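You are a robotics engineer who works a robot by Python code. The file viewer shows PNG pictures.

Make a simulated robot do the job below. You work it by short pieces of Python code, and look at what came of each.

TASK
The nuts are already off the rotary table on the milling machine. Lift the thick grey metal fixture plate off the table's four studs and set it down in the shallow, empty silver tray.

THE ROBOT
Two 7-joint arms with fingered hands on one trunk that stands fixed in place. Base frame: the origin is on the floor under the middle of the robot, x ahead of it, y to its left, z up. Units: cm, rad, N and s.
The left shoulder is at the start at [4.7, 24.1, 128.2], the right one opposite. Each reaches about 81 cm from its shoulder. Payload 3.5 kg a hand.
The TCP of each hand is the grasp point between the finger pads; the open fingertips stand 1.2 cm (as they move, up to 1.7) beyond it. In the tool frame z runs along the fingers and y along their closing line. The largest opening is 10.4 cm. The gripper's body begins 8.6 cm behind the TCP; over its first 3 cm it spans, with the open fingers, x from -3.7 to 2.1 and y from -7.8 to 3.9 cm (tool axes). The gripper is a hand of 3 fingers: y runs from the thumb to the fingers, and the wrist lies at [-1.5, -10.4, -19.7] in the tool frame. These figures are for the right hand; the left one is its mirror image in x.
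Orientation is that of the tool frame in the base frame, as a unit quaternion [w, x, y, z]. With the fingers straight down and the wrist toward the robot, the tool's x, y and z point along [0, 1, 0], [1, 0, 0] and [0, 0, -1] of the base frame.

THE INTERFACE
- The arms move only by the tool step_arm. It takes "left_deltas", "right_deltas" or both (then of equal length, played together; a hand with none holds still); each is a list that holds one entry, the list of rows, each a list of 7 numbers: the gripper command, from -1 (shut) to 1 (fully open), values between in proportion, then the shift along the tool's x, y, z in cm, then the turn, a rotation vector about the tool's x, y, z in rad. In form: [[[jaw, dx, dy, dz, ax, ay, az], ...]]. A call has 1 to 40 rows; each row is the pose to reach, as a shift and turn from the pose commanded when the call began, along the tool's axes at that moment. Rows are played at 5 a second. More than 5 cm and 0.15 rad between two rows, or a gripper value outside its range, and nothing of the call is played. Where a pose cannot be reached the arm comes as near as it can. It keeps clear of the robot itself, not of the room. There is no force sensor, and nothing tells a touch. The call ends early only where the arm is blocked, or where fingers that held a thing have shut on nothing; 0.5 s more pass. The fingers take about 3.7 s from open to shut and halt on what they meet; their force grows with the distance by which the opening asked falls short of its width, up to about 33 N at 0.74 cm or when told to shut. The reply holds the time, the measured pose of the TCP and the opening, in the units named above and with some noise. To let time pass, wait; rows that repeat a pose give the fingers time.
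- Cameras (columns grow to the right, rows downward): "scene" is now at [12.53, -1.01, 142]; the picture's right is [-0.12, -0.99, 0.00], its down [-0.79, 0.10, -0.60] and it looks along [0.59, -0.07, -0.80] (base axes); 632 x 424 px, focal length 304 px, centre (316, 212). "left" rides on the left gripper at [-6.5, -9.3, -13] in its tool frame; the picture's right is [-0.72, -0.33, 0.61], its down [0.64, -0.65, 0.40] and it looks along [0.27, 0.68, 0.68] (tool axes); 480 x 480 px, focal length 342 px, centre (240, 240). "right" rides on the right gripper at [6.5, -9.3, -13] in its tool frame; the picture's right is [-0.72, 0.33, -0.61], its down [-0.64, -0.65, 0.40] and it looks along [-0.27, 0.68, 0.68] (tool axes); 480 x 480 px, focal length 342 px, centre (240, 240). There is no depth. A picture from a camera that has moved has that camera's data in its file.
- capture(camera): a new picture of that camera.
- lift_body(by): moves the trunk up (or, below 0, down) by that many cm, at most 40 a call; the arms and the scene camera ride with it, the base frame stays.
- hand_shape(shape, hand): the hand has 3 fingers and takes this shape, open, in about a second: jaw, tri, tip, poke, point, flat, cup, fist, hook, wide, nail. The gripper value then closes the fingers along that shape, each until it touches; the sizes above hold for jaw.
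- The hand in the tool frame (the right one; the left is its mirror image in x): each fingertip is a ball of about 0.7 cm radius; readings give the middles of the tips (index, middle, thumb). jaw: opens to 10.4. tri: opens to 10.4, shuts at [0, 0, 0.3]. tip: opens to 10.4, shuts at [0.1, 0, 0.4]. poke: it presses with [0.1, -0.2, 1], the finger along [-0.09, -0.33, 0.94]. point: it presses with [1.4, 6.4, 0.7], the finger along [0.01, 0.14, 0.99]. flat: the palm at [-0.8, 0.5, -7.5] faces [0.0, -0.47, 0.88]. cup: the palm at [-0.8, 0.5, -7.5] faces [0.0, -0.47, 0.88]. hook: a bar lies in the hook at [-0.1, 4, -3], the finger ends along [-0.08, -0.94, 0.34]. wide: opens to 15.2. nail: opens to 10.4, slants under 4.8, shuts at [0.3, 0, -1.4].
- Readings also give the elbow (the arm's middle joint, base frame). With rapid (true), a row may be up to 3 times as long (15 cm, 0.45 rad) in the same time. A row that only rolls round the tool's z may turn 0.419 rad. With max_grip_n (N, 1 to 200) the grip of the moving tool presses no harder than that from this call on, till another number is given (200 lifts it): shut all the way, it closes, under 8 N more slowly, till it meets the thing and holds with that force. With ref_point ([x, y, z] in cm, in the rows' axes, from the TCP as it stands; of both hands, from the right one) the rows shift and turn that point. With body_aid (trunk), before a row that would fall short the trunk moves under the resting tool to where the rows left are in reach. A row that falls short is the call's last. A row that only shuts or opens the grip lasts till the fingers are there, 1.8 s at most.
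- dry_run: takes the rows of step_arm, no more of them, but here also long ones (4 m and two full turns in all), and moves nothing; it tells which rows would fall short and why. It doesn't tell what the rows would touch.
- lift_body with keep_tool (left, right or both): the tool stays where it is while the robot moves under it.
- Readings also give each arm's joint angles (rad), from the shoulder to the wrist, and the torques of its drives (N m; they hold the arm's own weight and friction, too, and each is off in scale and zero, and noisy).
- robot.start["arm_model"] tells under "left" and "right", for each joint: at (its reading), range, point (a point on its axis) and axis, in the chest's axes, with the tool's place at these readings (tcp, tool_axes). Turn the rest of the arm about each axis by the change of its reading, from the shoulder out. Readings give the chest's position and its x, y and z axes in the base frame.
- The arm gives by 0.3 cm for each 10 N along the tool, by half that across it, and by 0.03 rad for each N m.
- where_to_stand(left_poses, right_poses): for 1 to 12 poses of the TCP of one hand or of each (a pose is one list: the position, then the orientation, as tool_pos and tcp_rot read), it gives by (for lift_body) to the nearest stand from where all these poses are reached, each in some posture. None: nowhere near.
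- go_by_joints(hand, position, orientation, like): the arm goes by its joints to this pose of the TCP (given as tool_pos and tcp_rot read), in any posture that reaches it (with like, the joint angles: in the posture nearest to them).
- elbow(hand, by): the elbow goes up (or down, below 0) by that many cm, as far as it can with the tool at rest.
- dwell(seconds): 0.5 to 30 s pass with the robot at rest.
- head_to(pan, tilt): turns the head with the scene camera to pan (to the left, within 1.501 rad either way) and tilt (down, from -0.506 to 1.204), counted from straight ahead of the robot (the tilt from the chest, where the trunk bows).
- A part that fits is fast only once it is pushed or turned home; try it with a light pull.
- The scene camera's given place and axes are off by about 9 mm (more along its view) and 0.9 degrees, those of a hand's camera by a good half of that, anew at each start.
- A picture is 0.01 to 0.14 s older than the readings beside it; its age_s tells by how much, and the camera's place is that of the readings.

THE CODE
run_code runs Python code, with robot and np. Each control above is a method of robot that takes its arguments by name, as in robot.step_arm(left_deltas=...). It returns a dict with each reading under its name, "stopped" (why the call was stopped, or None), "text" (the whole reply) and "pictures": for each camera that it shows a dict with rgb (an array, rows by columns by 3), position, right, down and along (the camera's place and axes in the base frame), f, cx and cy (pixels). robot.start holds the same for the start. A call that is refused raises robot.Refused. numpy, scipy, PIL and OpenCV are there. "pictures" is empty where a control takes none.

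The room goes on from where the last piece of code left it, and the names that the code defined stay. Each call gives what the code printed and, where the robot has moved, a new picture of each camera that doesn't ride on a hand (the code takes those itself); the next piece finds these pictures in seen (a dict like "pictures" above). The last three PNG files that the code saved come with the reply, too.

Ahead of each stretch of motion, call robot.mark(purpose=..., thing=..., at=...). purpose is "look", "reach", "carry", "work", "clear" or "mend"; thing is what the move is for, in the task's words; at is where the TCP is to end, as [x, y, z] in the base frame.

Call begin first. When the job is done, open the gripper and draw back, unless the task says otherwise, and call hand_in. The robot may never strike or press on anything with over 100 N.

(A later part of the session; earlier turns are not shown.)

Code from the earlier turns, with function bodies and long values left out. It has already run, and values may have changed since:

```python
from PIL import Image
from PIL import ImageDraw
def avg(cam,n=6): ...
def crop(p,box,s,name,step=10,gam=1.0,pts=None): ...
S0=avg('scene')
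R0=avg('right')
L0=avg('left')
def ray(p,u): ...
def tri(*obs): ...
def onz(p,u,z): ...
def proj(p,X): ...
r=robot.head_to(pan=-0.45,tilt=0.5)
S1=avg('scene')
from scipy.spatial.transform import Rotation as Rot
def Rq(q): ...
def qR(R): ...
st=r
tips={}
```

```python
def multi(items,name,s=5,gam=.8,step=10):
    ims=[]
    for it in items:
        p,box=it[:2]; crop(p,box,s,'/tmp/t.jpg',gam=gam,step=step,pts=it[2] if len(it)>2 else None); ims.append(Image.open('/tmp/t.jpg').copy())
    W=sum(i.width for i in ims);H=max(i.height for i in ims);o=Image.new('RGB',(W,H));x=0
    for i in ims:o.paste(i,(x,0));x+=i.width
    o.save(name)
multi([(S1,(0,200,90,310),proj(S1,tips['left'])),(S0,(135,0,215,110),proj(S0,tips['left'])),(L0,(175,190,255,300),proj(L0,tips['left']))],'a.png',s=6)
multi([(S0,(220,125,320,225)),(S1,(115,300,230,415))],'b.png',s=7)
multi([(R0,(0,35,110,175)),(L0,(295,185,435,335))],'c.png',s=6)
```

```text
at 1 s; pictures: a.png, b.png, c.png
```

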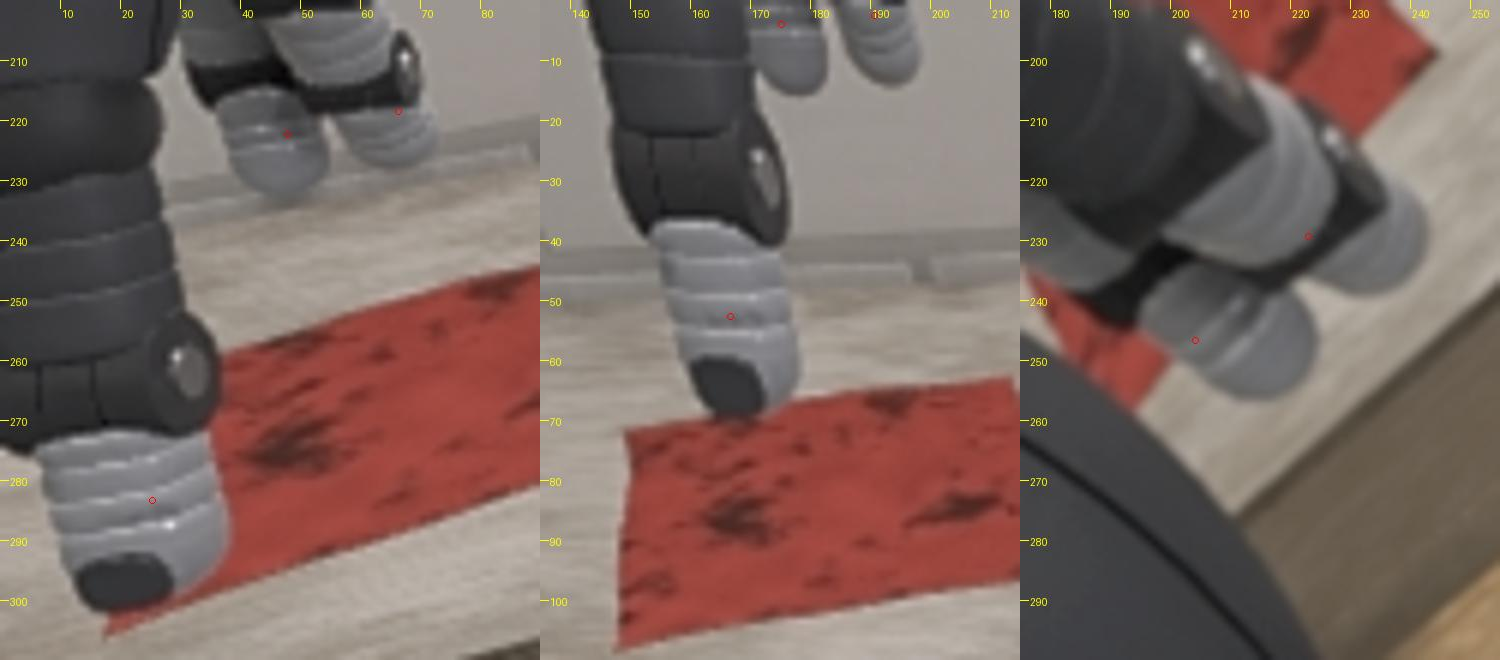

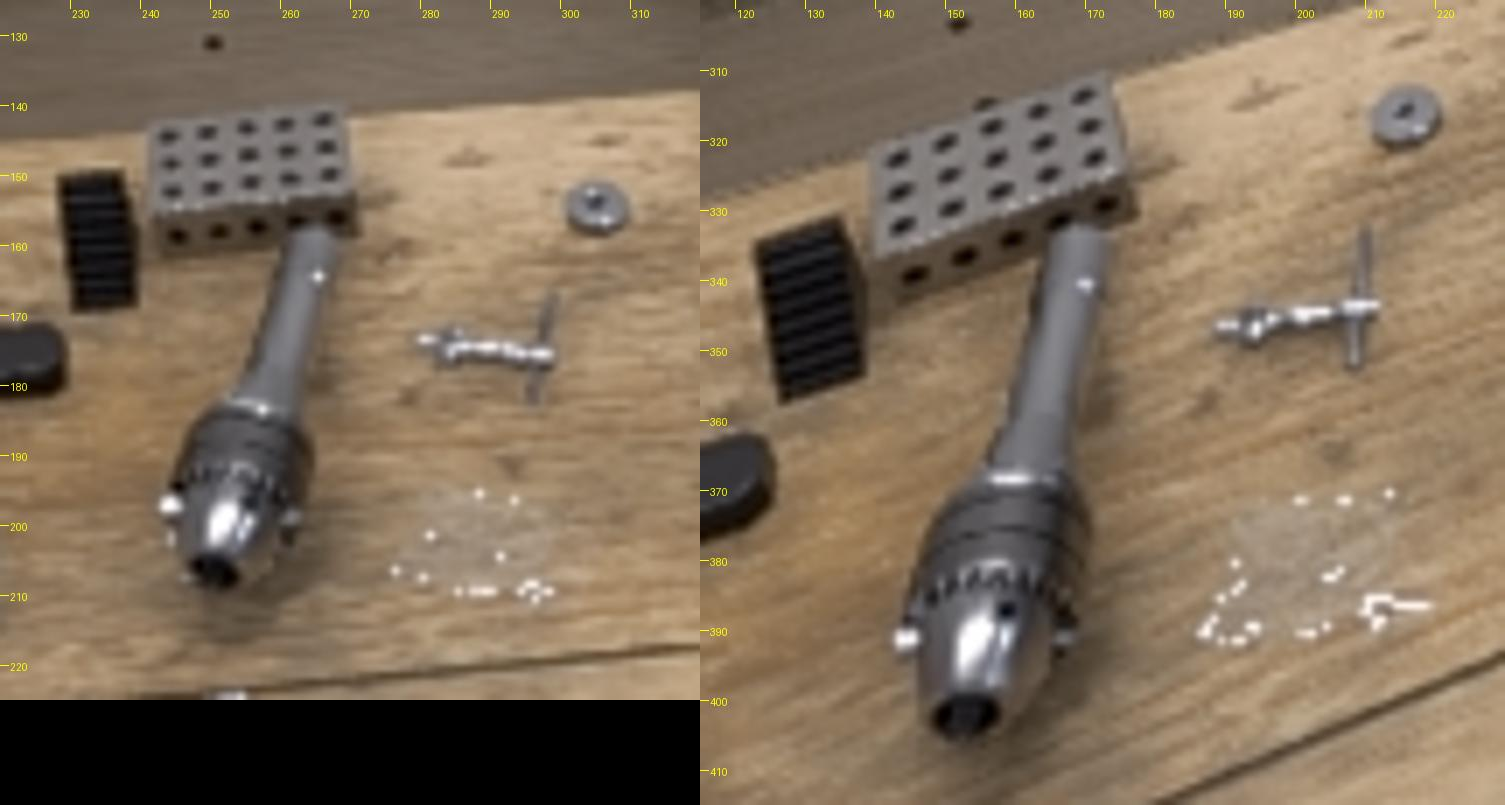

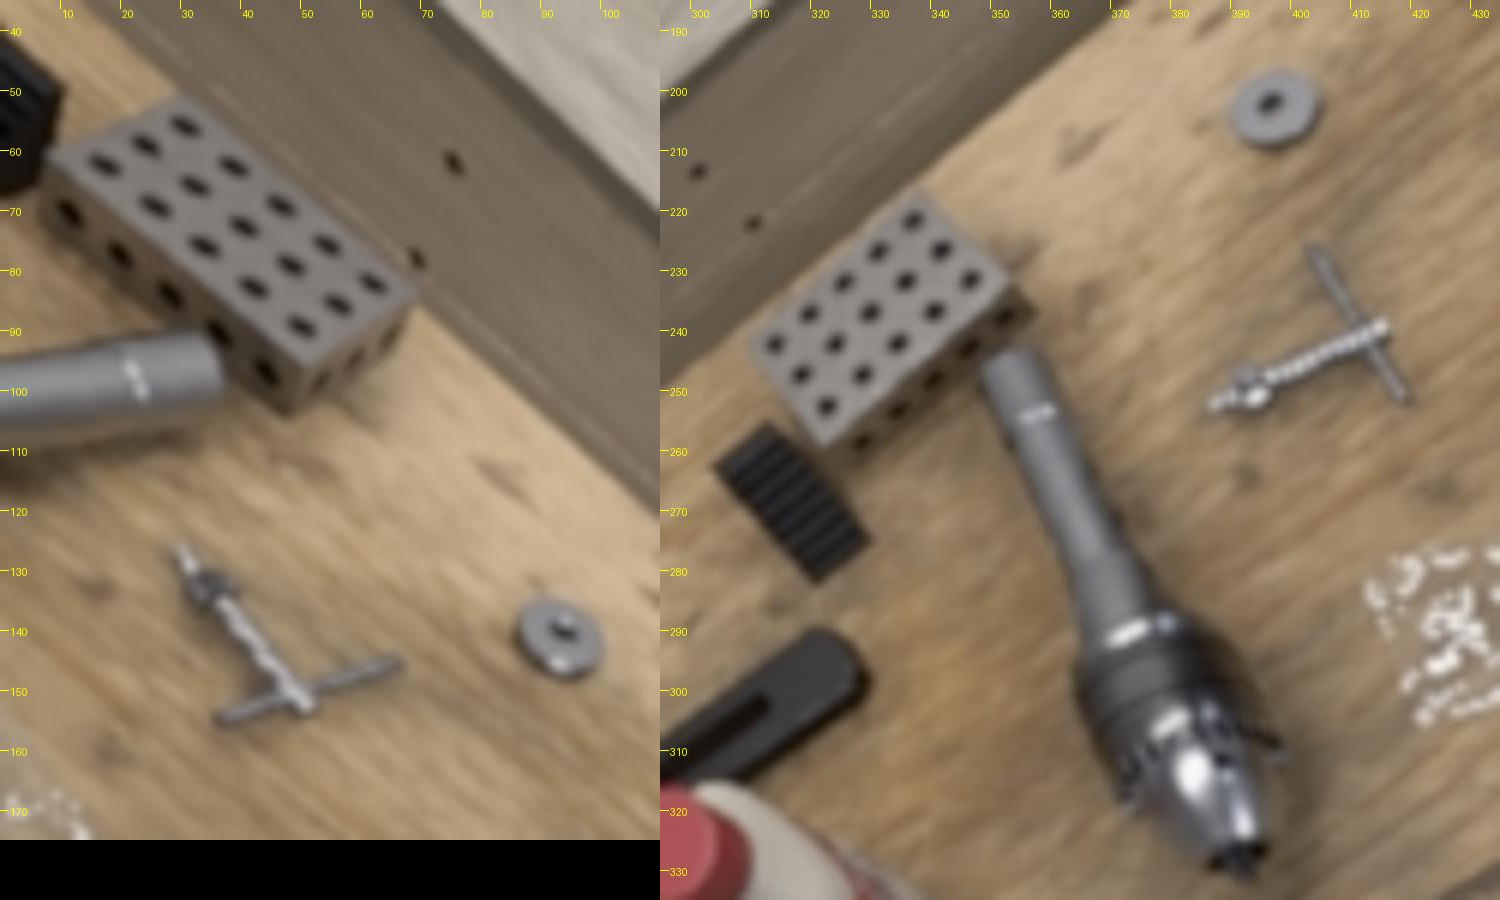

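```python
from scipy.optimize import least_squares
pics={'S0':(S0,'s'),'S1':(S1,'s'),'R0':(R0,'r'),'L0':(L0,'l')}
def corr(p,e):
    B=np.stack([p['right'],p['down'],p['along']],1); B2=B@Rot.from_rotvec(e[3:]).as_matrix()
    q=dict(p);q['position']=p['position']+B@e[:3];q['right'],q['down'],q['along']=B2.T;return q
free={'bFL':{'S0':(244.1,144.4),'S1':(143.3,322.7),'R0':(31,56),'L0':(314.2,242.3)},
'bFR':{'S0':(266.1,142.1),'S1':(169.9,313.7),'R0':(62.2,82.3),'L0':(337.2,221.7)},
'bNL':{'S0':(244.6,152.4),'S1':(144,332.3),'R0':(17.5,62.5),'L0':(322.8,252.7)},
'bNR':{'S0':(267,150),'S1':(171.3,322.6),'R0':(50.3,89.7),'L0':(346.8,231.7)},
'dot':{'S0':(250.4,131.1),'S1':(151.9,303.3),'R0':(75.7,62),'L0':(301.3,213.7)},
'wash':{'S0':(305.1,154),'S1':(215.7,315.7),'R0':(93.8,139.8),'L0':(396.8,202.2)},
'knot':{'S0':(293.1,191),'S1':(205.7,364.6),'R0':(18,160.3),'L0':(424.7,266.3)},
'boxBL':{'S1':(302,176.5),'R0':(310,62)},'stop':{'S1':(341,158.5),'R0':(402,113)},
'rtNL':{'S0':(429,169),'S1':(336,308),'R0':(161.5,285)},
'trFR':{'S0':(255,225),'L0':(415.5,351)},'trFL':{'S0':(190,245.5),'L0':(356,424.5)},
'tFL':{'S0':(445.5,105.5),'R0':(249.5,234.5),'S1':(334.5,247.5)},'tFR':{'S0':(470.5,109.5),'R0':(269,265),'S1':(355.2,247.7)},
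'tNL':{'S0':(443,119),'R0':(228,244.5),'S1':(335,260.3)},'tNR':{'S0':(469,123.5),'R0':(247,278),'S1':(357.4,260.7)}}
known=[(tips['right'][0],{'S0':(480,75),'S1':(347.5,230),'R0':(252.5,224.5)},1.),(tips['right'][1],{'S0':(492.5,75),'S1':(358,228.5),'R0':(271.5,242)},1.),(tips['right'][2],{'S0':(540,137),'S1':(405.5,278.5),'R0':(174,427)},2.5),
(tips['left'][0],{'S0':(192.7,8.7),'S1':(64.5,221.5),'L0':(233,229.7)},1.),(tips['left'][1],{'S0':(177.5,10.3),'S1':(46.7,225.8),'L0':(214.7,247)},1.),(tips['left'][2],{'S0':(169,60),'S1':(24,288.5),'L0':(313,430)},3)]
pobs={'NL':{'S0':(429.3,138.3),'R0':(190.3,251.3),'S1':(328.2,280.7)},'NR':{'S0':(473.3,148.5),'R0':(223,310.3),'S1':(368.3,281.8)},
'FR':{'S0':(475,117.5),'R0':(270,277.5),'S1':(362.5,252.5)},'FL':{'S0':(435.5,109.3),'R0':(241.7,228.8),'S1':(327.8,252)},
'C':{'S0':(452.3,124),'R0':(237,261.5),'S1':(345,263)},'NLb':{'S0':(425,148.5),'R0':(181,258.5),'S1':(328.2,290)}}
def plate_pts(v):
    cx,cy,z,yaw,L,W,T,ho=v;a=np.array([np.cos(yaw),np.sin(yaw),0]);b=np.array([-np.sin(yaw),np.cos(yaw),0]);c=np.array([cx,cy,z])
    d={'NL':c-a*L/2+b*W/2,'NR':c-a*L/2-b*W/2,'FR':c+a*L/2-b*W/2,'FL':c+a*L/2+b*W/2}
    for k in list(d): d[k+'b']=d[k]-[0,0,T]
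    d['C']=c+a*ho
    return d
def BA():
    names=list(free)
    x0=np.concatenate([np.zeros(18),[56.6,-32.4,105.5,-.45,9.3,7.8,2.8,0.5]]+[tri(*[(pics[k][0],u) for k,u in free[n].items()])[0] for n in names])
    def res(x,verb=False):
        E={'s':x[:6],'r':x[6:12],'l':x[12:18]};C={k:corr(p,E[c]) for k,(p,c) in pics.items()}
        o=[E['s']/[.5,.5,.8,.01,.01,.01],E['r']/[.3,.3,.45,.006,.006,.006],E['l']/[.3,.3,.45,.006,.006,.006]]
        def add(n,X,ob,s):
            for k,u in ob.items():
                e=proj(C[k],X)-u;o.append(e/s)
                if verb and np.abs(e).max()>1.2:print('  res',n,k,e)
        for i,n in enumerate(names): add(n,x[26+3*i:29+3*i],free[n],.6)
        for X,ob,s in known: add('tip',X,ob,s)
        pp=plate_pts(x[18:26])
        for n,ob in pobs.items(): add(n,pp[n],ob,.6)
        return np.concatenate(o)
    s=least_squares(res,x0,loss='soft_l1');x=s.x;res(x,True)
    sd=np.sqrt(np.diag(np.linalg.inv(s.jac.T@s.jac)))
    E={'s':x[:6],'r':x[6:12],'l':x[12:18]}
    for k in E:print(k,E[k][:3],np.degrees(E[k][3:]))
    print('plate',x[18:26],'sd',sd[18:26],'yaw',np.degrees(x[21]))
    for i,n in enumerate(names):print(n,x[26+3*i:29+3*i],sd[26+3*i:29+3*i])
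    return E,x[18:26]
E,PV=BA()
```

```text
res tip R0 [ 0.6  -4.08]
  res tip S1 [1.35 1.12]
  res C R0 [1.05 1.45]
s [-0.13 -0.46 -0.  ] [ 0.29  0.18 -0.37]
r [ 0.07 -0.1  -0.27] [-0.47  0.2  -0.15]
l [-0.58  0.01 -0.2 ] [ 0.08 -0.09 -0.05]
plate [ 56.15 -32.1  106.77  -0.47   9.45   7.52   2.28   0.95] sd [0.33 0.2  0.3  0.01 0.14 0.09 0.11 0.16] yaw -26.7560319403668
bFL [78.54 10.17 87.83] [0.65 0.22 0.6 ]
bFR [78.87  4.26 87.81] [0.64 0.17 0.59]
bNL [75.35  9.99 87.83] [0.59 0.21 0.58]
bNR [75.71  4.09 87.75] [0.59 0.17 0.57]
dot [92.14  9.6  81.6 ] [0.97 0.27 0.81]
wash [74.96 -5.92 86.17] [0.58 0.14 0.58]
knot [62.57 -1.63 85.39] [0.42 0.12 0.54]
boxBL [ 52.84 -21.07 129.54] [0.39 0.1  0.17]
stop [ 50.84 -26.43 132.16] [0.51 0.22 0.17]
rtNL [ 50.89 -27.06 101.89] [0.33 0.18 0.44]
trFR [52.58  7.58 86.69] [0.34 0.15 0.57]
trFL [48.44 20.84 87.39] [0.31 0.24 0.55]
tFL [ 59.66 -31.22 109.18] [0.5  0.26 0.41]
tFR [ 57.98 -35.35 109.15] [0.54 0.35 0.46]
tNL [ 56.22 -29.45 108.9 ] [0.41 0.22 0.38]
tNR [ 53.96 -33.24 109.22] [0.41 0.27 0.39]
at 1 s; pictures: none, as the robot has not moved
```

```python
crop(S0,(180,215,280,300),11,'a.png',gam=1.2)
crop(L0,(345,340,480,480),7,'b.png',gam=1.2)
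S0c=corr(S0,E['s']);S1c=corr(S1,E['s']);R0c=corr(R0,E['r']);L0c=corr(L0,E['l'])
for u in [(255,225),(190,245.5),(199,287.5),(268.5,261)]: print(onz(S0c,u,87))
```

```text
[52.36  7.46 87.  ]
[48.69 20.99 87.  ]
[38.98 18.11 87.  ]
[43.11  4.75 87.  ]
at 1 s; pictures: a.png, b.png
```

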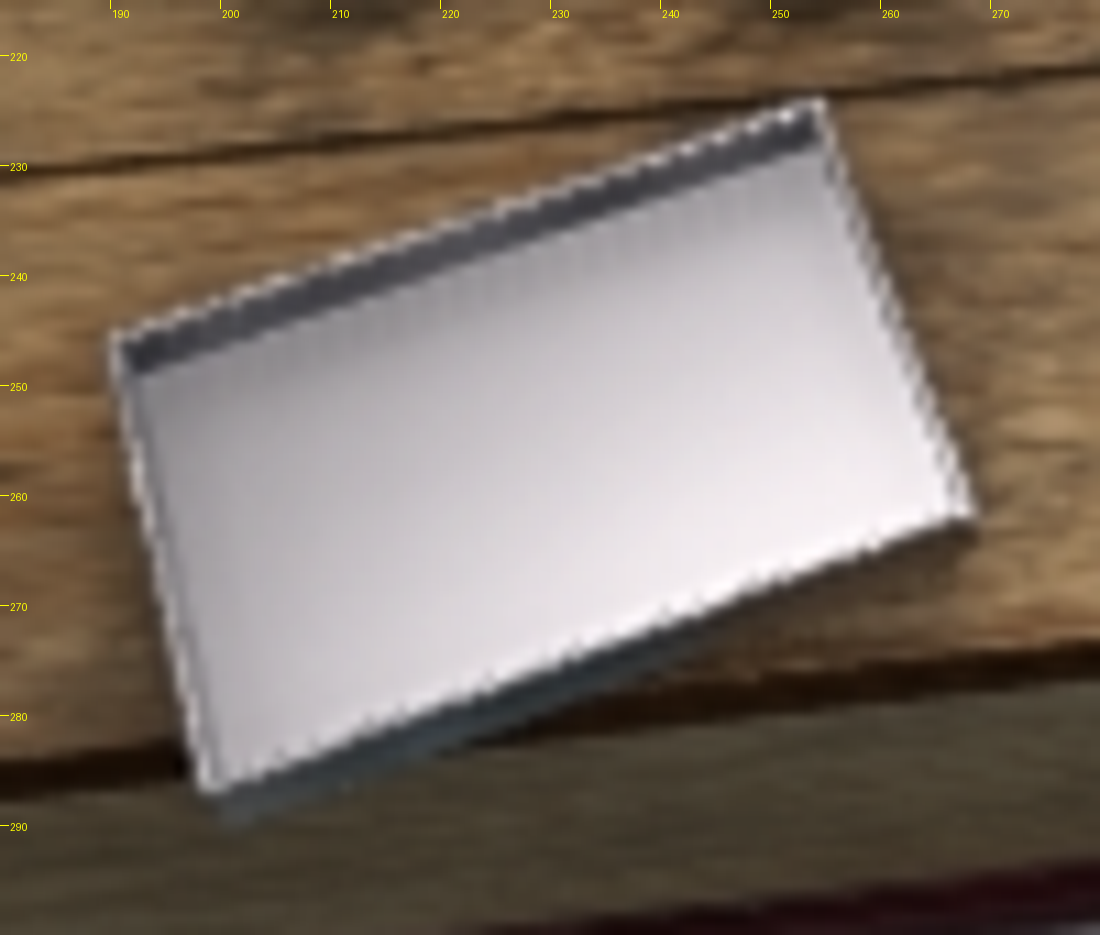

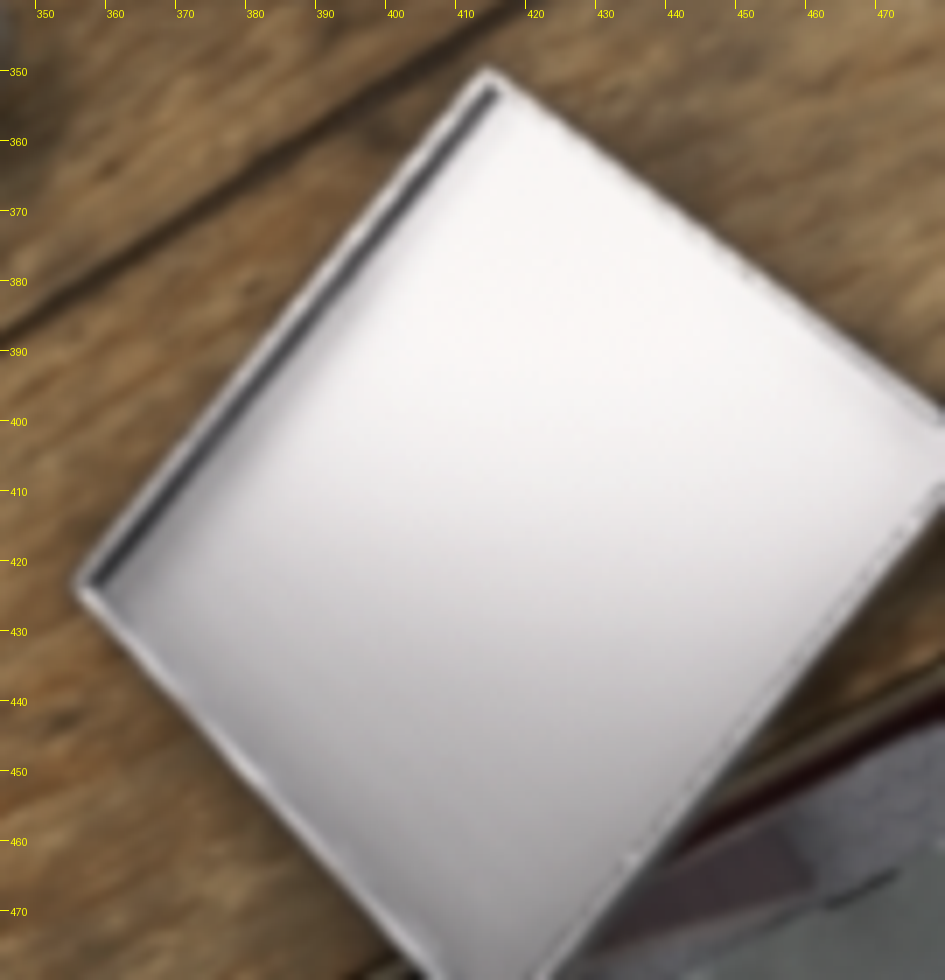

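```python
crop(S0,(430,0,560,90),8,'a.png',gam=.6)
crop(S1,(320,150,400,220),12,'b.png',gam=.6)
# mill yaw from table edges
for z in [97,]:
    A=onz(S0c,(347,155),z);B=onz(S0c,(521,142),z);print(A,B,np.degrees(np.arctan2(*(B-A)[[1,0]])))
print(tri((S1c,(344,170.5)),(R0c,(381,146.5))))
print(tri((S1c,(337.5,193)),(S0c,(479,26))))
```

```text
[ 61.54 -13.95  97.  ] [ 61.28 -54.14  97.  ] -90.37143195930872
(array([ 52.22, -27.95, 129.69]), [0.05, 0.05])
(array([ 53.92, -27.88, 125.12]), [0.06, 0.06])
at 1 s; pictures: a.png, b.png
```

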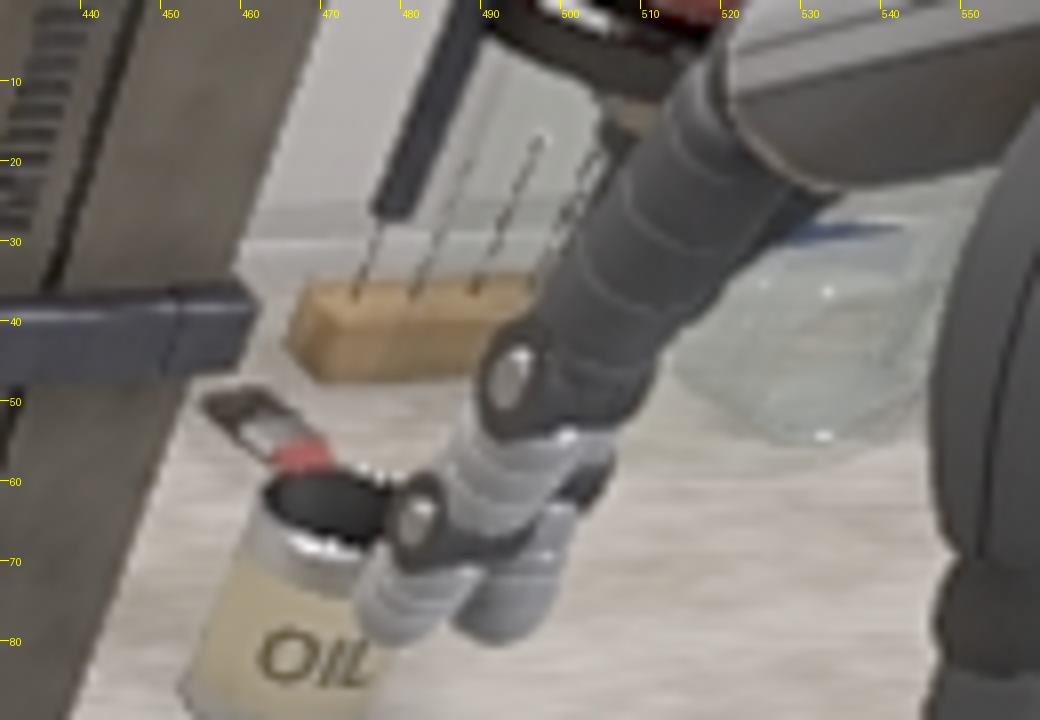

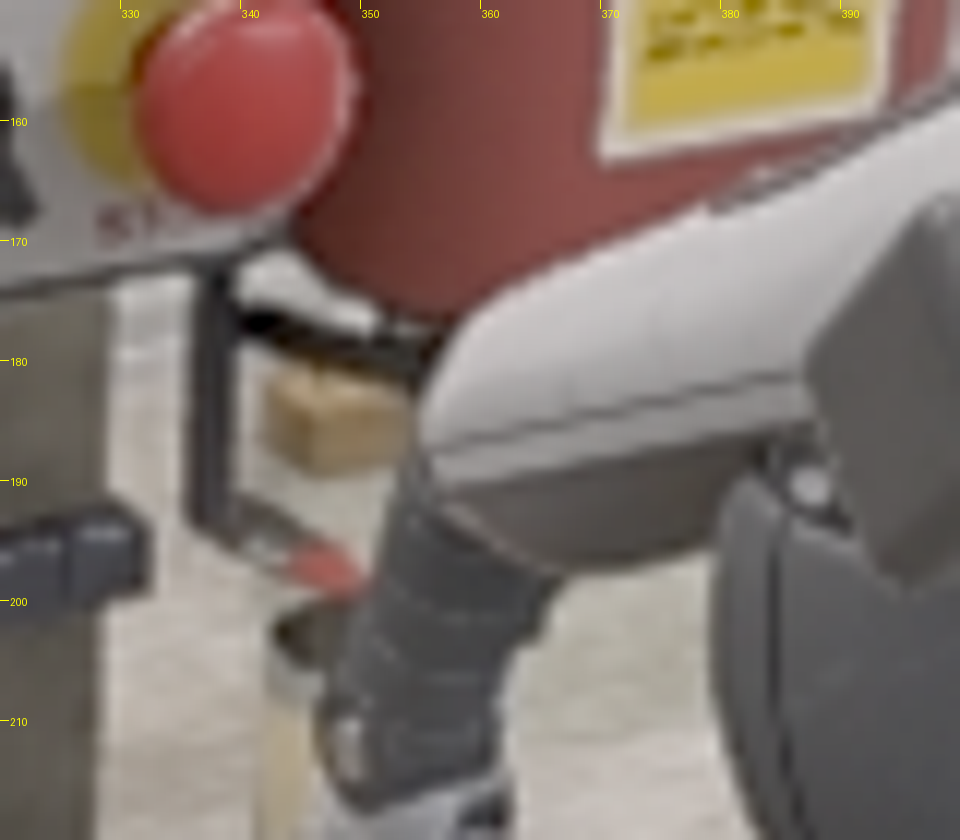

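```python
def onax(p,u,i,v):
    o,d=ray(p,u);return o+d*(v-o[i])/d[i]
for y in [-31.5,-32.5,-33.5]: print('spindle top',onax(S1c,(371,90),1,y),'guard',onax(S1c,(352,203),1,y+3.5))
for x in [50,51,52]: print('label BL',onax(S1c,(370,163),0,x),'BR',onax(S1c,(394,158),0,x),'head right top',onax(S1c,(407,99),0,x))
AM=robot.start['arm_model']
def fk(h,q,cp=None,ca=None):
    m=AM[h];R=np.eye(3);t=np.zeros(3);pts=[];axs=[]
    for i in range(7):
        p=np.array(m['point'][i]);a=np.array(m['axis'][i]);a=a/np.linalg.norm(a)
        pts.append(R@p+t);axs.append(R@a)
        Ri=Rot.from_rotvec(a*(q[i]-m['at'][i])).as_matrix()
        t=R@(p-Ri@p)+t;R=R@Ri
    tcp=R@np.array(m['tcp'])+t;TR=R@np.array(m['tool_axes']).T
    cp=np.array(st['chest position'] if cp is None else cp);C=np.array(st['chest axes'] if ca is None else ca).T
    return C@tcp+cp,C@TR,np.array(pts)@C.T+cp,np.array(axs)@C.T
q0=np.array(st['right_joint angles']);print(fk('right',q0))
def ik(h,pos,R,qs,cp=None,ca=None,w=0.02):
    rg=np.array(AM[h]['range']);qs=np.clip(qs,rg[:,0]+.011,rg[:,1]-.011)
    def f(q):
        t,TR,_,_=fk(h,q,cp,ca)
        return np.concatenate([t-pos,20*Rot.from_matrix(TR@R.T).as_rotvec(),w*(q-qs)])
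    s=least_squares(f,qs,bounds=(rg[:,0]+.01,rg[:,1]-.01));return s.x,np.linalg.norm(s.fun[:6])
def Rg(yaw,lean):
    yaw=np.radians(yaw);f=np.radians(lean);a=np.array([np.cos(yaw),np.sin(yaw),0]);b=np.array([-np.sin(yaw),np.cos(yaw),0]);u=np.array([0,0,1.])
    return np.stack([b*np.cos(f)+u*np.sin(f),a,b*np.sin(f)-u*np.cos(f)],1)
for nm,pos,R in [('grasp',[56.15,-32.1,105.8],Rg(-27,25)),('lift',[56.15,-32.1,112],Rg(-27,25)),('tray-74',[45.8,12.8,87],Rg(-74,25)),('tray106',[45.8,12.8,87],Rg(106,25))]:
    w=robot.where_to_stand(right_poses=[list(pos)+[float(x) for x in qR(R)]]);print(nm,w['text'])
    for dz in [0,-10,-20]:
        cp=np.array(st['chest position'])+[0,0,dz];q,e=ik('right',np.array(pos),R,q0,cp);print('  ',dz,q,round(e,2),fk('right',q,cp)[2][[3,5]].ravel())
```

```text
spindle top [ 51.94 -31.5  141.23] guard [ 49.44 -28.   125.22]
spindle top [ 53.35 -32.5  141.04] guard [ 50.95 -29.   124.33]
spindle top [ 54.75 -33.5  140.85] guard [ 52.46 -30.   123.43]
label BL [ 50.  -31.1 131.1] BR [ 50.   -35.62 131.27] head right top [ 50.   -36.56 140.  ]
label BL [ 51.   -31.84 130.68] BR [ 51.   -36.49 130.85] head right top [ 51.   -37.45 139.83]
label BL [ 52.   -32.58 130.26] BR [ 52.   -37.35 130.43] head right top [ 52.   -38.34 139.65]
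(array([ 39.79, -25.67, 123.64]), array([[-0.,  1.,  0.],
       [ 1.,  0., -0.],
       [-0.,  0., -1.]]), array([[  4.71, -17.37, 128.27],
       [  4.71, -24.07, 128.27],
       [  5.3 , -30.9 , 134.17],
       [  9.31, -46.04, 148.62],
       [ 17.01, -40.73, 148.2 ],
       [ 29.31, -27.18, 143.34],
       [ 32.62, -27.18, 138.97]]), array([[ 0.  , -1.  ,  0.  ],
       [-1.  ,  0.  ,  0.1 ],
       [ 0.06, -0.76,  0.65],
       [-0.37,  0.59,  0.72],
       [ 0.65,  0.72, -0.26],
       [ 0.71, -0.45,  0.54],
       [ 0.6 ,  0.  , -0.8 ]]))
grasp by: 0.0
   0 [-0.93  2.14  0.63  1.83  0.95 -0.56  1.86] 0.0 [ 20.93 -48.51 135.87  42.44 -36.01 123.03]
   -10 [-0.56  2.24  0.45  1.84  1.39 -0.57  1.59] 0.0 [ 18.5  -46.94 132.58  42.44 -36.01 123.03]
   -20 [-0.38  2.31  0.47  1.72  1.79 -0.72  1.27] 0.0 [ 16.31 -45.53 126.24  42.44 -36.01 123.03]
lift by: 0.0
   0 [-0.69  2.19  0.51  1.85  1.21 -0.57  1.7 ] 0.0 [ 19.46 -47.75 140.1   42.44 -36.01 129.23]
   -10 [-0.43  2.29  0.43  1.78  1.67 -0.64  1.38] 0.0 [ 16.97 -45.92 135.31  42.44 -36.01 129.23]
   -20 [-0.34  2.34  0.56  1.59  1.94 -0.86  1.13] 0.0 [ 15.85 -44.61 127.56  42.44 -36.01 129.23]
tray-74 by: None
   0 [-1.14  2.56  0.86  2.18  1.01 -0.79  2.99] 29.22 [ 30.06 -38.94 135.66  34.73 -16.05 120.24]
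   -10 [-1.14  2.56  1.03  2.2   1.06 -0.94  2.99] 24.98 [ 30.07 -38.7  126.08  34.09 -13.68 114.2 ]
   -20 [-1.14  2.56  1.22  2.22  1.12 -1.1   2.99] 22.17 [ 30.02 -38.5  116.61  33.04 -11.72 109.06]
tray106 by: None
   0 [-1.14  2.56  0.77  2.    2.77 -0.23 -1.31] 26.54 [ 30.03 -39.08 135.47  39.3  -18.7  118.66]
   -10 [-1.14  2.56  0.92  1.95  2.66 -0.35 -1.09] 21.78 [ 30.07 -38.84 125.82  40.85 -16.73 112.47]
   -20 [-1.14  2.56  1.1   1.89  2.6  -0.5  -0.92] 18.47 [ 30.06 -38.62 116.27  42.4  -15.08 107.5 ]
at 1 s; pictures: scene
```

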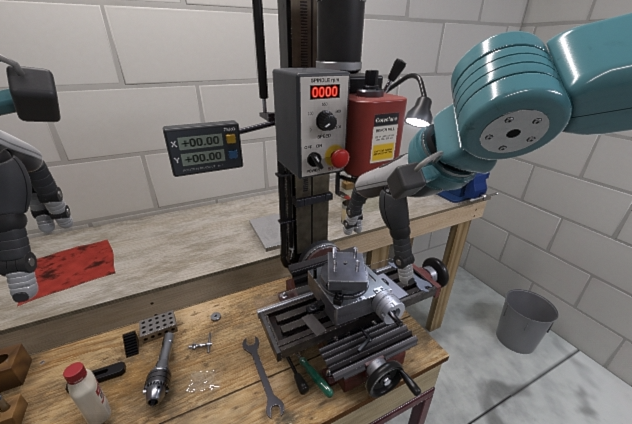

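```python
def wts(h,poses):
    w=robot.where_to_stand(**{h+'_poses':[[float(v) for v in list(p)+qR(R)] for p,R in poses]});return w.get('by')
leans=[-60,-45,-30,-15,0,15,30]
print('right at tray',leans)
for yaw in [-74,-60,-45,-15,16,45,75,90,106]:
    print(yaw,[wts('right',[([45.8,12.8,87],Rg(yaw,l))]) for l in leans])
leans2=[-60,-45,-30,-15,0,15,30,45,60]
print('right at plate',leans2)
for yaw in [-117,-27,63]:
    print(yaw,[wts('right',[([56.15,-32.1,105.8],Rg(yaw,l))]) for l in leans2])
print('left at plate',leans2)
for yaw in [-117,-27,63]:
    print(yaw,[wts('left',[([56.15,-32.1,105.8],Rg(yaw,l))]) for l in leans2])
```

```text
right at tray [-60, -45, -30, -15, 0, 15, 30]
-74 [None, None, None, None, None, None, None]
-60 [None, None, None, None, None, -20.0, -20.0]
-45 [None, None, None, None, None, -20.0, -20.0]
-15 [None, None, None, None, -20.0, -10.0, -10.0]
16 [None, None, -20.0, -20.0, -10.0, -10.0, -10.0]
45 [-20.0, -20.0, -10.0, -10.0, -10.0, -10.0, -10.0]
75 [-10.0, -10.0, -10.0, -10.0, -10.0, -20.0, -20.0]
90 [0.0, 0.0, -10.0, -10.0, -10.0, -20.0, None]
106 [0.0, -10.0, -10.0, -20.0, -10.0, None, None]
right at plate [-60, -45, -30, -15, 0, 15, 30, 45, 60]
-117 [None, None, None, None, -20.0, -20.0, 0.0, 0.0, 0.0]
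-27 [-20.0, -10.0, 0.0, 0.0, 0.0, 0.0, 0.0, 0.0, 0.0]
63 [0.0, 0.0, 0.0, 0.0, -20.0, -20.0, None, None, None]
left at plate [-60, -45, -30, -15, 0, 15, 30, 45, 60]
-117 [None, None, None, None, None, None, None, None, -20.0]
-27 [None, None, None, None, None, None, None, None, None]
63 [None, None, None, None, None, None, None, None, None]
at 1 s; pictures: scene
```

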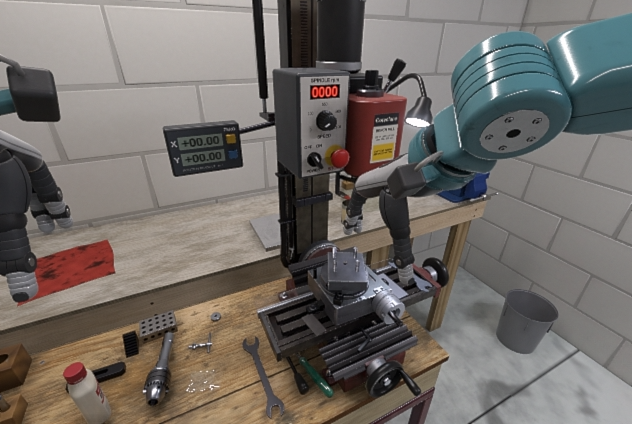

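```python
print('clamp screw',tri((S1c,(340,293)),(R0c,(183,278.5))))
print('lever',tri((S1c,(315,268)),(R0c,(206,224)),(S0c,(415.5,124))))
print('DRO BR',tri((S1c,(242,167)),(L0c,(283,41))))
print('dial',tri((S1c,(386,291)),(R0c,(210,333))))
for l in [-40,-45,-50,-55]:
    R=Rg(-27,l);G=np.array([56.15,-32.1,105.8])
    ps=[(G-8*R[:,2],R),(G,R),(G+[0,0,6.2],R),([45.8,12.8,87],Rg(106,l)),([45.8,12.8,94],Rg(106,l)),([44,-15,108],Rg(40,l))]
    print(l,[wts('right',[p]) for p in ps],wts('right',ps))
t,TR,pts,axs=fk('right',q0)
im=Image.fromarray(S1['rgb']).resize((1264,848),Image.BICUBIC);d=ImageDraw.Draw(im)
def ring(p,c,ax,r,col,s=2):
    u=np.cross(ax,[.3,.2,1]);u/=np.linalg.norm(u);v=np.cross(ax,u)
    X=[c+r*(u*np.cos(t)+v*np.sin(t)) for t in np.linspace(0,2*np.pi,40)]
    d.line([tuple(x) for x in proj(p,X)*s],fill=col)
def sph(p,c,r,col):
    v=c-p['position'];D=np.linalg.norm(v);v=v/D;ring(p,c-v*r*r/D,v,r*np.sqrt(1-r*r/D/D),col)
sph(S1c,pts[5],5,'red');sph(S1c,pts[5],4,'yellow');sph(S1c,pts[6],4,'lime');sph(S1c,pts[5]-8*axs[4],4,'cyan')
sph(S1c,pts[6]+6*axs[6],3,'lime');sph(S1c,R0['position'],2.5,'white')
im.save('a.png')
```

```text
clamp screw (array([ 51.41, -28.02, 104.96]), [0.0, 0.0])
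lever (array([ 60.3 , -26.91, 104.86]), [0.07, 0.12, 0.11])
DRO BR (array([ 55.04,  -6.96, 132.62]), [5.79, 5.79])
dial (array([ 44.5 , -31.96, 110.12]), [0.81, 0.81])
-40 [-10.0, -10.0, -10.0, -10.0, 0.0, 0.0] -10.0
-45 [-20.0, -10.0, -10.0, -10.0, 0.0, 0.0] -10.0
-50 [-20.0, -10.0, -20.0, 0.0, 0.0, 0.0] -20.0
-55 [-20.0, -20.0, -20.0, 0.0, 0.0, 0.0] -20.0
at 1 s; pictures: scene, a.png
```

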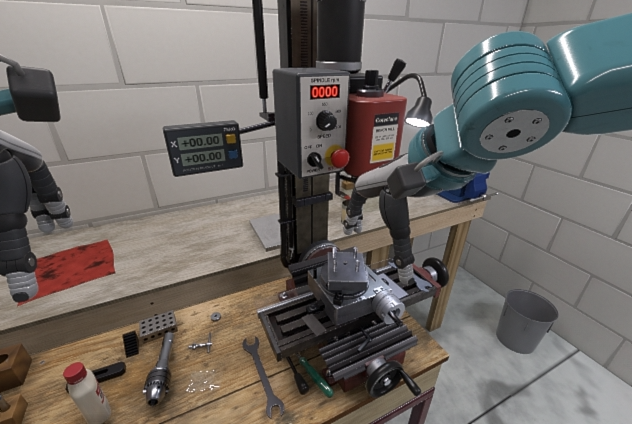

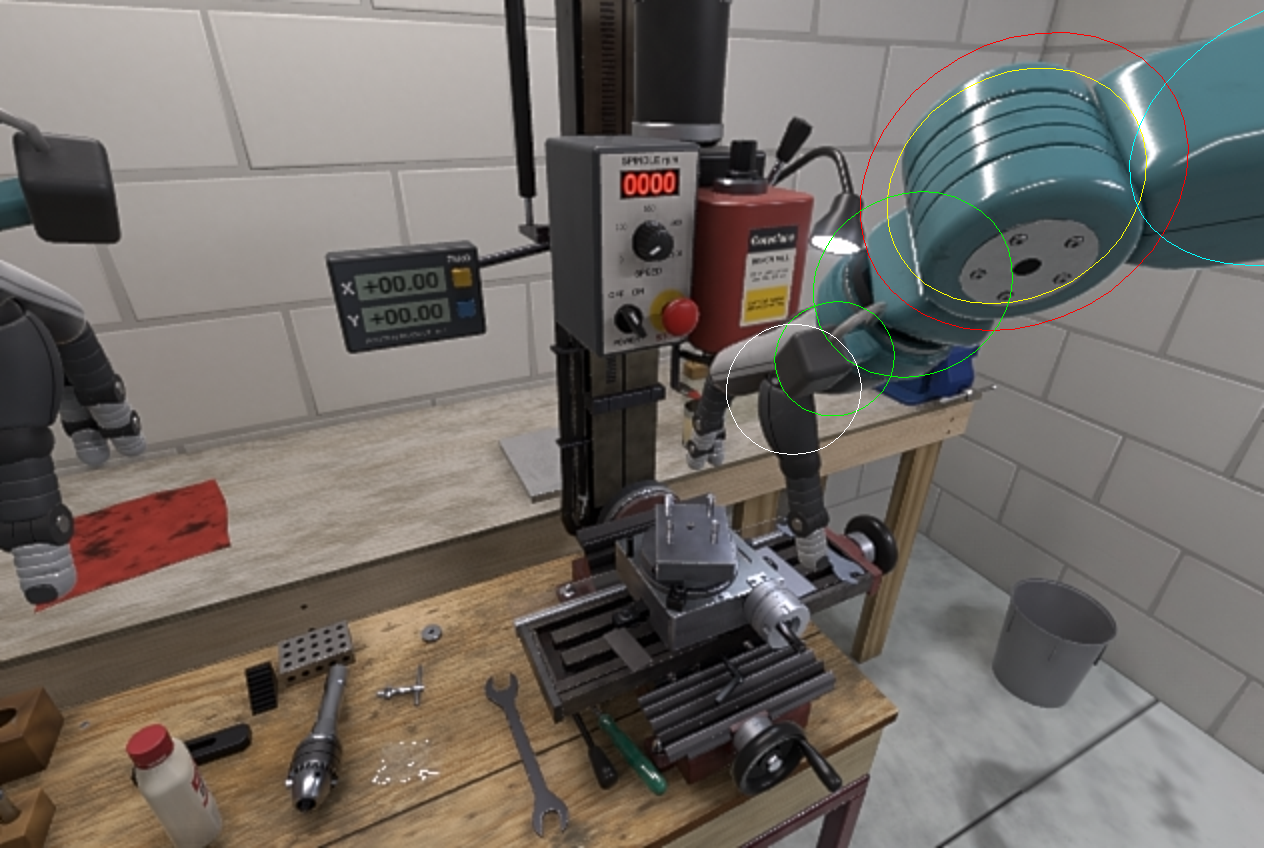

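```python
print('DRO BL',tri((S1c,(175,176)),(L0c,(283,41))))
rg=np.array(AM['right']['range'])
rng=np.random.default_rng(0)
def sols(pos,R,dz,n=40):
    cp=np.array(st['chest position'])+[0,0,dz];out=[]
    for i in range(n):
        q,e=ik('right',np.array(pos,float),R,rng.uniform(rg[:,0],rg[:,1]),cp,w=0.005)
        if e<.05:
            m=min((q-rg[:,0]).min(),(rg[:,1]-q).min());out.append((q,m,fk('right',q,cp)[2][3]))
    out.sort(key=lambda o:(o[0][5]>0,o[2][2]));return out
G=np.array([56.15,-32.1,105.8])
for nm,p,R in [('grasp',G,Rg(-27,-48)),('tray',[45.8,12.8,87],Rg(106,-48))]:
    for dz in [-10,-20]:
        print(nm,dz)
        for q,m,el in sols(p,R,dz,24): print('  ',q,round(m,2),el)
```

```text
DRO BL (array([ 70.15,  -3.98, 126.22]), [0.02, 0.02])
grasp -10
   [ 1.07  0.   -0.31  1.33 -0.82 -1.98 -0.1 ] 0.03 [ 31.5  -23.22 104.13]
   [ 1.05 -0.39  0.23  1.33 -1.38 -1.6  -0.3 ] 0.01 [ 29.63 -13.17 104.9 ]
   [ 1.76  0.45 -1.7   1.33  0.78 -2.    0.86] 0.01 [ 32.95 -34.66 121.24]
   [ 1.76  0.45 -1.7   1.33  0.78 -2.    0.86] 0.01 [ 32.95 -34.66 121.24]
   [ 2.19  0.21 -2.51  1.33  1.46 -1.53  1.08] 0.06 [ 31.42 -28.56 131.86]
   [ 1.03 -0.22 -0.01  1.33  1.99  1.78  2.9 ] 0.1 [ 30.48 -17.57 103.72]
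   [ 1.05 -0.39  0.23  1.33  1.76  1.6   2.85] 0.01 [ 29.63 -13.18 104.91]
   [ 1.05 -0.39  0.23  1.33  1.76  1.6   2.85] 0.01 [ 29.63 -13.18 104.91]
   [ 1.76  0.45 -1.7   1.33 -2.36  2.   -2.28] 0.01 [ 32.95 -34.66 121.22]
   [ 1.98  0.39 -2.07  1.33 -2.05  1.82 -2.14] 0.19 [ 32.47 -33.11 126.4 ]
   [ 2.16  0.24 -2.43  1.33 -1.74  1.59 -2.06] 0.13 [ 31.64 -29.56 131.04]
   [ 2.21  0.18 -2.56  1.33 -1.64  1.5  -2.05] 0.01 [ 31.28 -27.89 132.33]
grasp -20
   [ 1.29 -0.08 -0.19  1.24 -0.95 -2.   -0.29] 0.01 [ 33.86 -21.01 100.57]
   [ 1.31 -0.39  0.27  1.24 -1.43 -1.69 -0.42] 0.01 [ 32.21 -13.29 101.51]
   [ 2.36  0.19 -2.5   1.24  1.56 -1.59  0.87] 0.07 [ 28.87 -27.98 126.14]
   [ 1.29 -0.08 -0.19  1.24  2.19  2.    2.85] 0.01 [ 33.86 -21.03 100.58]
   [ 1.31 -0.39  0.28  1.24  1.71  1.69  2.72] 0.01 [ 32.21 -13.29 101.52]
   [ 1.31 -0.39  0.28  1.24  1.71  1.69  2.72] 0.01 [ 32.21 -13.29 101.52]
   [ 2.03  0.4  -1.83  1.24 -2.17  1.98 -2.4 ] 0.02 [ 31.73 -33.27 118.43]
   [ 2.28  0.27 -2.31  1.24 -1.75  1.72 -2.28] 0.26 [ 29.73 -30.14 124.25]
tray -10
   [ 0.31 -0.25 -0.56  1.73  0.37 -1.16 -1.56] 0.15 [ 13.77 -15.07  90.79]
   [ 0.53  0.   -0.85  1.73  0.48 -1.01 -1.19] 0.4 [ 19.58 -21.99  91.95]
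   [ 0.75  0.15 -1.13  1.73  0.52 -0.86 -0.87] 0.56 [ 24.69 -26.15  95.59]
   [ 1.1   0.24 -1.52  1.73  0.48 -0.68 -0.41] 0.64 [ 30.36 -28.47 102.76]
   [ 1.96 -0.23 -2.56  1.73 -0.39 -0.59  1.62] 0.01 [ 33.05 -15.72 125.  ]
   [ 0.34 -0.2  -0.61  1.73 -2.74  1.13  1.64] 0.12 [ 14.75 -16.42  90.72]
   [ 0.63  0.08 -0.98  1.73 -2.63  0.94  2.1 ] 0.23 [ 22.1  -24.24  93.46]
   [ 0.66  0.1  -1.01  1.73 -2.63  0.92  2.14] 0.24 [ 22.68 -24.71  93.88]
   [ 0.71  0.13 -1.07  1.73 -2.62  0.89  2.21] 0.24 [ 23.75 -25.5   94.74]
   [ 0.91  0.21 -1.3   1.73 -2.62  0.78  2.47] 0.24 [ 27.52 -27.67  98.65]
tray -20
   [ 0.58 -0.18 -0.68  1.87  0.44 -1.36 -1.22] 0.23 [ 20.92 -17.05  83.66]
   [ 0.66 -0.09 -0.77  1.87  0.5  -1.3  -1.11] 0.32 [ 22.95 -19.5   84.51]
   [ 0.82  0.06 -0.94  1.87  0.59 -1.18 -0.89] 0.46 [ 26.57 -23.5   87.29]
   [ 0.83  0.06 -0.95  1.87  0.59 -1.17 -0.88] 0.46 [ 26.72 -23.65  87.45]
   [ 1.14  0.22 -1.28  1.87  0.67 -0.95 -0.55] 0.62 [ 31.45 -27.84  94.52]
   [ 1.4   0.26 -1.54  1.87  0.68 -0.78 -0.27] 0.64 [ 33.73 -28.93 101.02]
   [ 1.42  0.26 -1.57  1.87  0.67 -0.77 -0.24] 0.64 [ 33.89 -28.94 101.73]
   [ 1.57  0.25 -1.73  1.87  0.64 -0.67 -0.05] 0.64 [ 34.55 -28.64 105.63]
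   [ 2.12 -0.02 -2.31  1.87 -0.01 -0.43  1.19] 0.26 [ 32.34 -21.24 120.39]
   [ 0.43 -0.39 -0.51  1.87 -2.84  1.46  1.65] 0.01 [ 16.58 -11.28  83.5 ]
   [ 0.43 -0.39 -0.51  1.87 -2.84  1.46  1.65] 0.01 [ 16.58 -11.28  83.5 ]
   [ 1.06  0.19 -1.19  1.87 -2.48  1.01  2.51] 0.38 [ 30.4  -27.05  92.48]
   [ 1.23  0.24 -1.37  1.87 -2.46  0.89  2.69] 0.31 [ 32.38 -28.42  96.71]
   [ 1.71  0.21 -1.87  1.87 -2.57  0.59 -2.99] 0.01 [ 34.76 -27.81 109.31]
   [ 1.71  0.21 -1.87  1.87 -2.57  0.59 -2.99] 0.01 [ 34.76 -27.81 109.31]
   [ 1.97  0.1  -2.14  1.87 -2.85  0.46 -2.44] 0.01 [ 33.91 -24.56 116.35]
at 1 s; pictures: none, as the robot has not moved
```

```python
R_=Rq(st['right_tcp_rot']);t_=np.array(st['right_tool_pos'])
for n,a,b,c in [('thumbIP',(398.5,262.3),(541,115.5),(191,387)),('DIP',(346,224),(482.3,65),(257,211)),('PIP',(349,212),(494,47),(280,195))]:
    X,e=tri((S1c,a),(S0c,b),(R0c,c));print(n,R_.T@(X-t_),e)
LEAN=-47
for pos,dz in [([42,-27,128],0),([40,-27,120],0),([42,-27,114],-15)]:
    cp=np.array(st['chest position'])+[0,0,dz]
    for like in ([2.2,.3,-2.2,1.5,1.3,-1.6,.85],[1.7,.6,-1.8,1.8,1.,-1.7,.85]):
        q1,e=ik('right',np.array(pos),Rg(-27,LEAN),np.array(like),cp);print(pos,dz,q1,e)
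        for s in np.linspace(0,1,7):
            t,TR,pts,_=fk('right',q0+(q1-q0)*s,cp);print('    ',t,'el',pts[3],'wr',pts[5])
```

```text
thumbIP [ 0.84 -5.22 -1.76] [0.06, 0.03, 0.08]
DIP [ 1.35  5.27 -1.23] [0.05, 0.03, 0.02]
PIP [ 1.64  4.32 -3.7 ] [0.04, 0.05, 0.05]
[42, -27, 128] 0 [ 2.52  0.39 -2.16  1.86  1.6  -1.96  1.24] 1.949390497910715e-05
     [ 39.79 -25.67 123.64] el [  9.31 -46.04 148.62] wr [ 29.31 -27.18 143.34]
     [ 38.96 -35.54 123.55] el [  3.67 -51.85 140.33] wr [ 27.97 -38.17 142.85]
     [ 38.91 -35.37 119.  ] el [  5.72 -54.22 131.04] wr [ 29.94 -42.22 138.31]
     [ 40.05 -28.41 115.92] el [ 13.78 -52.92 126.5 ] wr [ 35.41 -37.73 135.72]
     [ 40.35 -22.03 115.58] el [ 22.74 -48.39 129.53] wr [ 39.55 -27.38 137.28]
     [ 41.1  -21.7  118.33] el [ 27.21 -41.53 138.63] wr [ 39.83 -16.58 140.07]
     [ 42. -27. 128.] el [ 24.43 -33.4  149.3 ] wr [ 38.77 -10.33 142.56]
[42, -27, 128] 0 [ 2.49  0.41 -2.12  1.86  1.58 -2.    1.24] 3.0075085051419116e-05
     [ 39.79 -25.67 123.64] el [  9.31 -46.04 148.62] wr [ 29.31 -27.18 143.34]
     [ 38.94 -35.64 123.58] el [  3.7  -51.81 140.42] wr [ 27.97 -38.09 142.92]
     [ 38.81 -35.77 119.02] el [  5.62 -54.21 131.19] wr [ 29.86 -42.25 138.46]
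     [ 39.97 -29.13 115.85] el [ 13.52 -53.01 126.52] wr [ 35.26 -38.02 135.82]
     [ 40.42 -22.83 115.54] el [ 22.47 -48.6  129.26] wr [ 39.49 -27.88 137.31]
     [ 41.18 -22.23 118.43] el [ 27.19 -41.86 138.08] wr [ 39.89 -17.   140.14]
     [ 42. -27. 128.] el [ 24.86 -33.83 148.69] wr [ 38.77 -10.33 142.56]
[40, -27, 120] 0 [ 2.41  0.39 -2.23  2.03  1.58 -1.89  1.5 ] 2.75446461249285e-05
     [ 39.79 -25.67 123.64] el [  9.31 -46.04 148.62] wr [ 29.31 -27.18 143.34]
     [ 38.45 -34.66 122.24] el [  3.91 -51.87 140.28] wr [ 27.97 -37.65 141.77]
     [ 37.85 -33.39 116.99] el [  5.88 -54.23 130.89] wr [ 29.77 -40.77 136.49]
     [ 37.92 -25.74 113.3 ] el [ 13.79 -52.88 125.89] wr [ 34.52 -35.52 133.13]
     [ 37.01 -19.42 111.74] el [ 22.92 -48.28 128.12] wr [ 37.67 -25.08 133.37]
     [ 37.39 -20.   112.43] el [ 28.17 -41.4  136.47] wr [ 37.38 -15.06 134.24]
     [ 40. -27. 120.] el [ 26.69 -33.29 146.98] wr [ 36.77 -10.33 134.56]
[40, -27, 120] 0 [ 2.32  0.44 -2.12  2.03  1.52 -2.    1.5 ] 3.35772761464283e-05
     [ 39.79 -25.67 123.64] el [  9.31 -46.04 148.62] wr [ 29.31 -27.18 143.34]
     [ 38.36 -35.02 122.27] el [  4.   -51.74 140.59] wr [ 28.   -37.4  141.95]
     [ 37.5  -34.68 116.93] el [  5.57 -54.19 131.4 ] wr [ 29.56 -40.87 136.91]
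     [ 37.64 -28.02 112.93] el [ 12.91 -53.15 126.02] wr [ 34.12 -36.42 133.36]
     [ 37.22 -21.97 111.46] el [ 21.92 -48.99 127.31] wr [ 37.59 -26.6  133.35]
     [ 37.73 -21.7  112.65] el [ 27.86 -42.54 134.68] wr [ 37.68 -16.33 134.36]
     [ 40. -27. 120.] el [ 27.75 -34.77 144.78] wr [ 36.77 -10.33 134.56]
[42, -27, 114] -15 [ 2.53  0.39 -2.15  1.84  1.61 -1.97  1.22] 1.8782772629758187e-05
     [ 39.79 -25.67 108.64] el [  9.31 -46.04 133.62] wr [ 29.31 -27.18 128.34]
     [ 39.   -35.62 108.7 ] el [  3.64 -51.85 125.33] wr [ 27.95 -38.22 127.98]
     [ 38.99 -35.55 104.25] el [  5.7  -54.22 116.06] wr [ 29.93 -42.37 123.53]
     [ 40.22 -28.67 101.27] el [ 13.79 -52.93 111.58] wr [ 35.46 -37.95 121.06]
     [ 40.62 -22.3  101.1 ] el [ 22.72 -48.39 114.72] wr [ 39.66 -27.62 122.81]
     [ 41.36 -21.89 104.11] el [ 27.07 -41.53 123.92] wr [ 39.95 -16.74 125.83]
     [ 42. -27. 114.] el [ 24.11 -33.39 134.61] wr [ 38.77 -10.33 128.56]
[42, -27, 114] -15 [ 2.51  0.4  -2.13  1.84  1.59 -2.    1.22] 3.0095330911842828e-05
     [ 39.79 -25.67 108.64] el [  9.31 -46.04 133.62] wr [ 29.31 -27.18 128.34]
     [ 38.99 -35.69 108.73] el [  3.66 -51.82 125.39] wr [ 27.96 -38.17 128.03]
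     [ 38.93 -35.83 104.27] el [  5.63 -54.22 116.16] wr [ 29.87 -42.38 123.64]
     [ 40.17 -29.16 101.23] el [ 13.61 -52.98 111.59] wr [ 35.35 -38.15 121.13]
     [ 40.67 -22.84 101.08] el [ 22.54 -48.53 114.53] wr [ 39.62 -27.96 122.83]
     [ 41.41 -22.25 104.18] el [ 27.07 -41.75 123.55] wr [ 39.99 -17.03 125.88]
     [ 42. -27. 114.] el [ 24.41 -33.68 134.2 ] wr [ 38.77 -10.33 128.56]
at 1 s; pictures: none, as the robot has not moved
```

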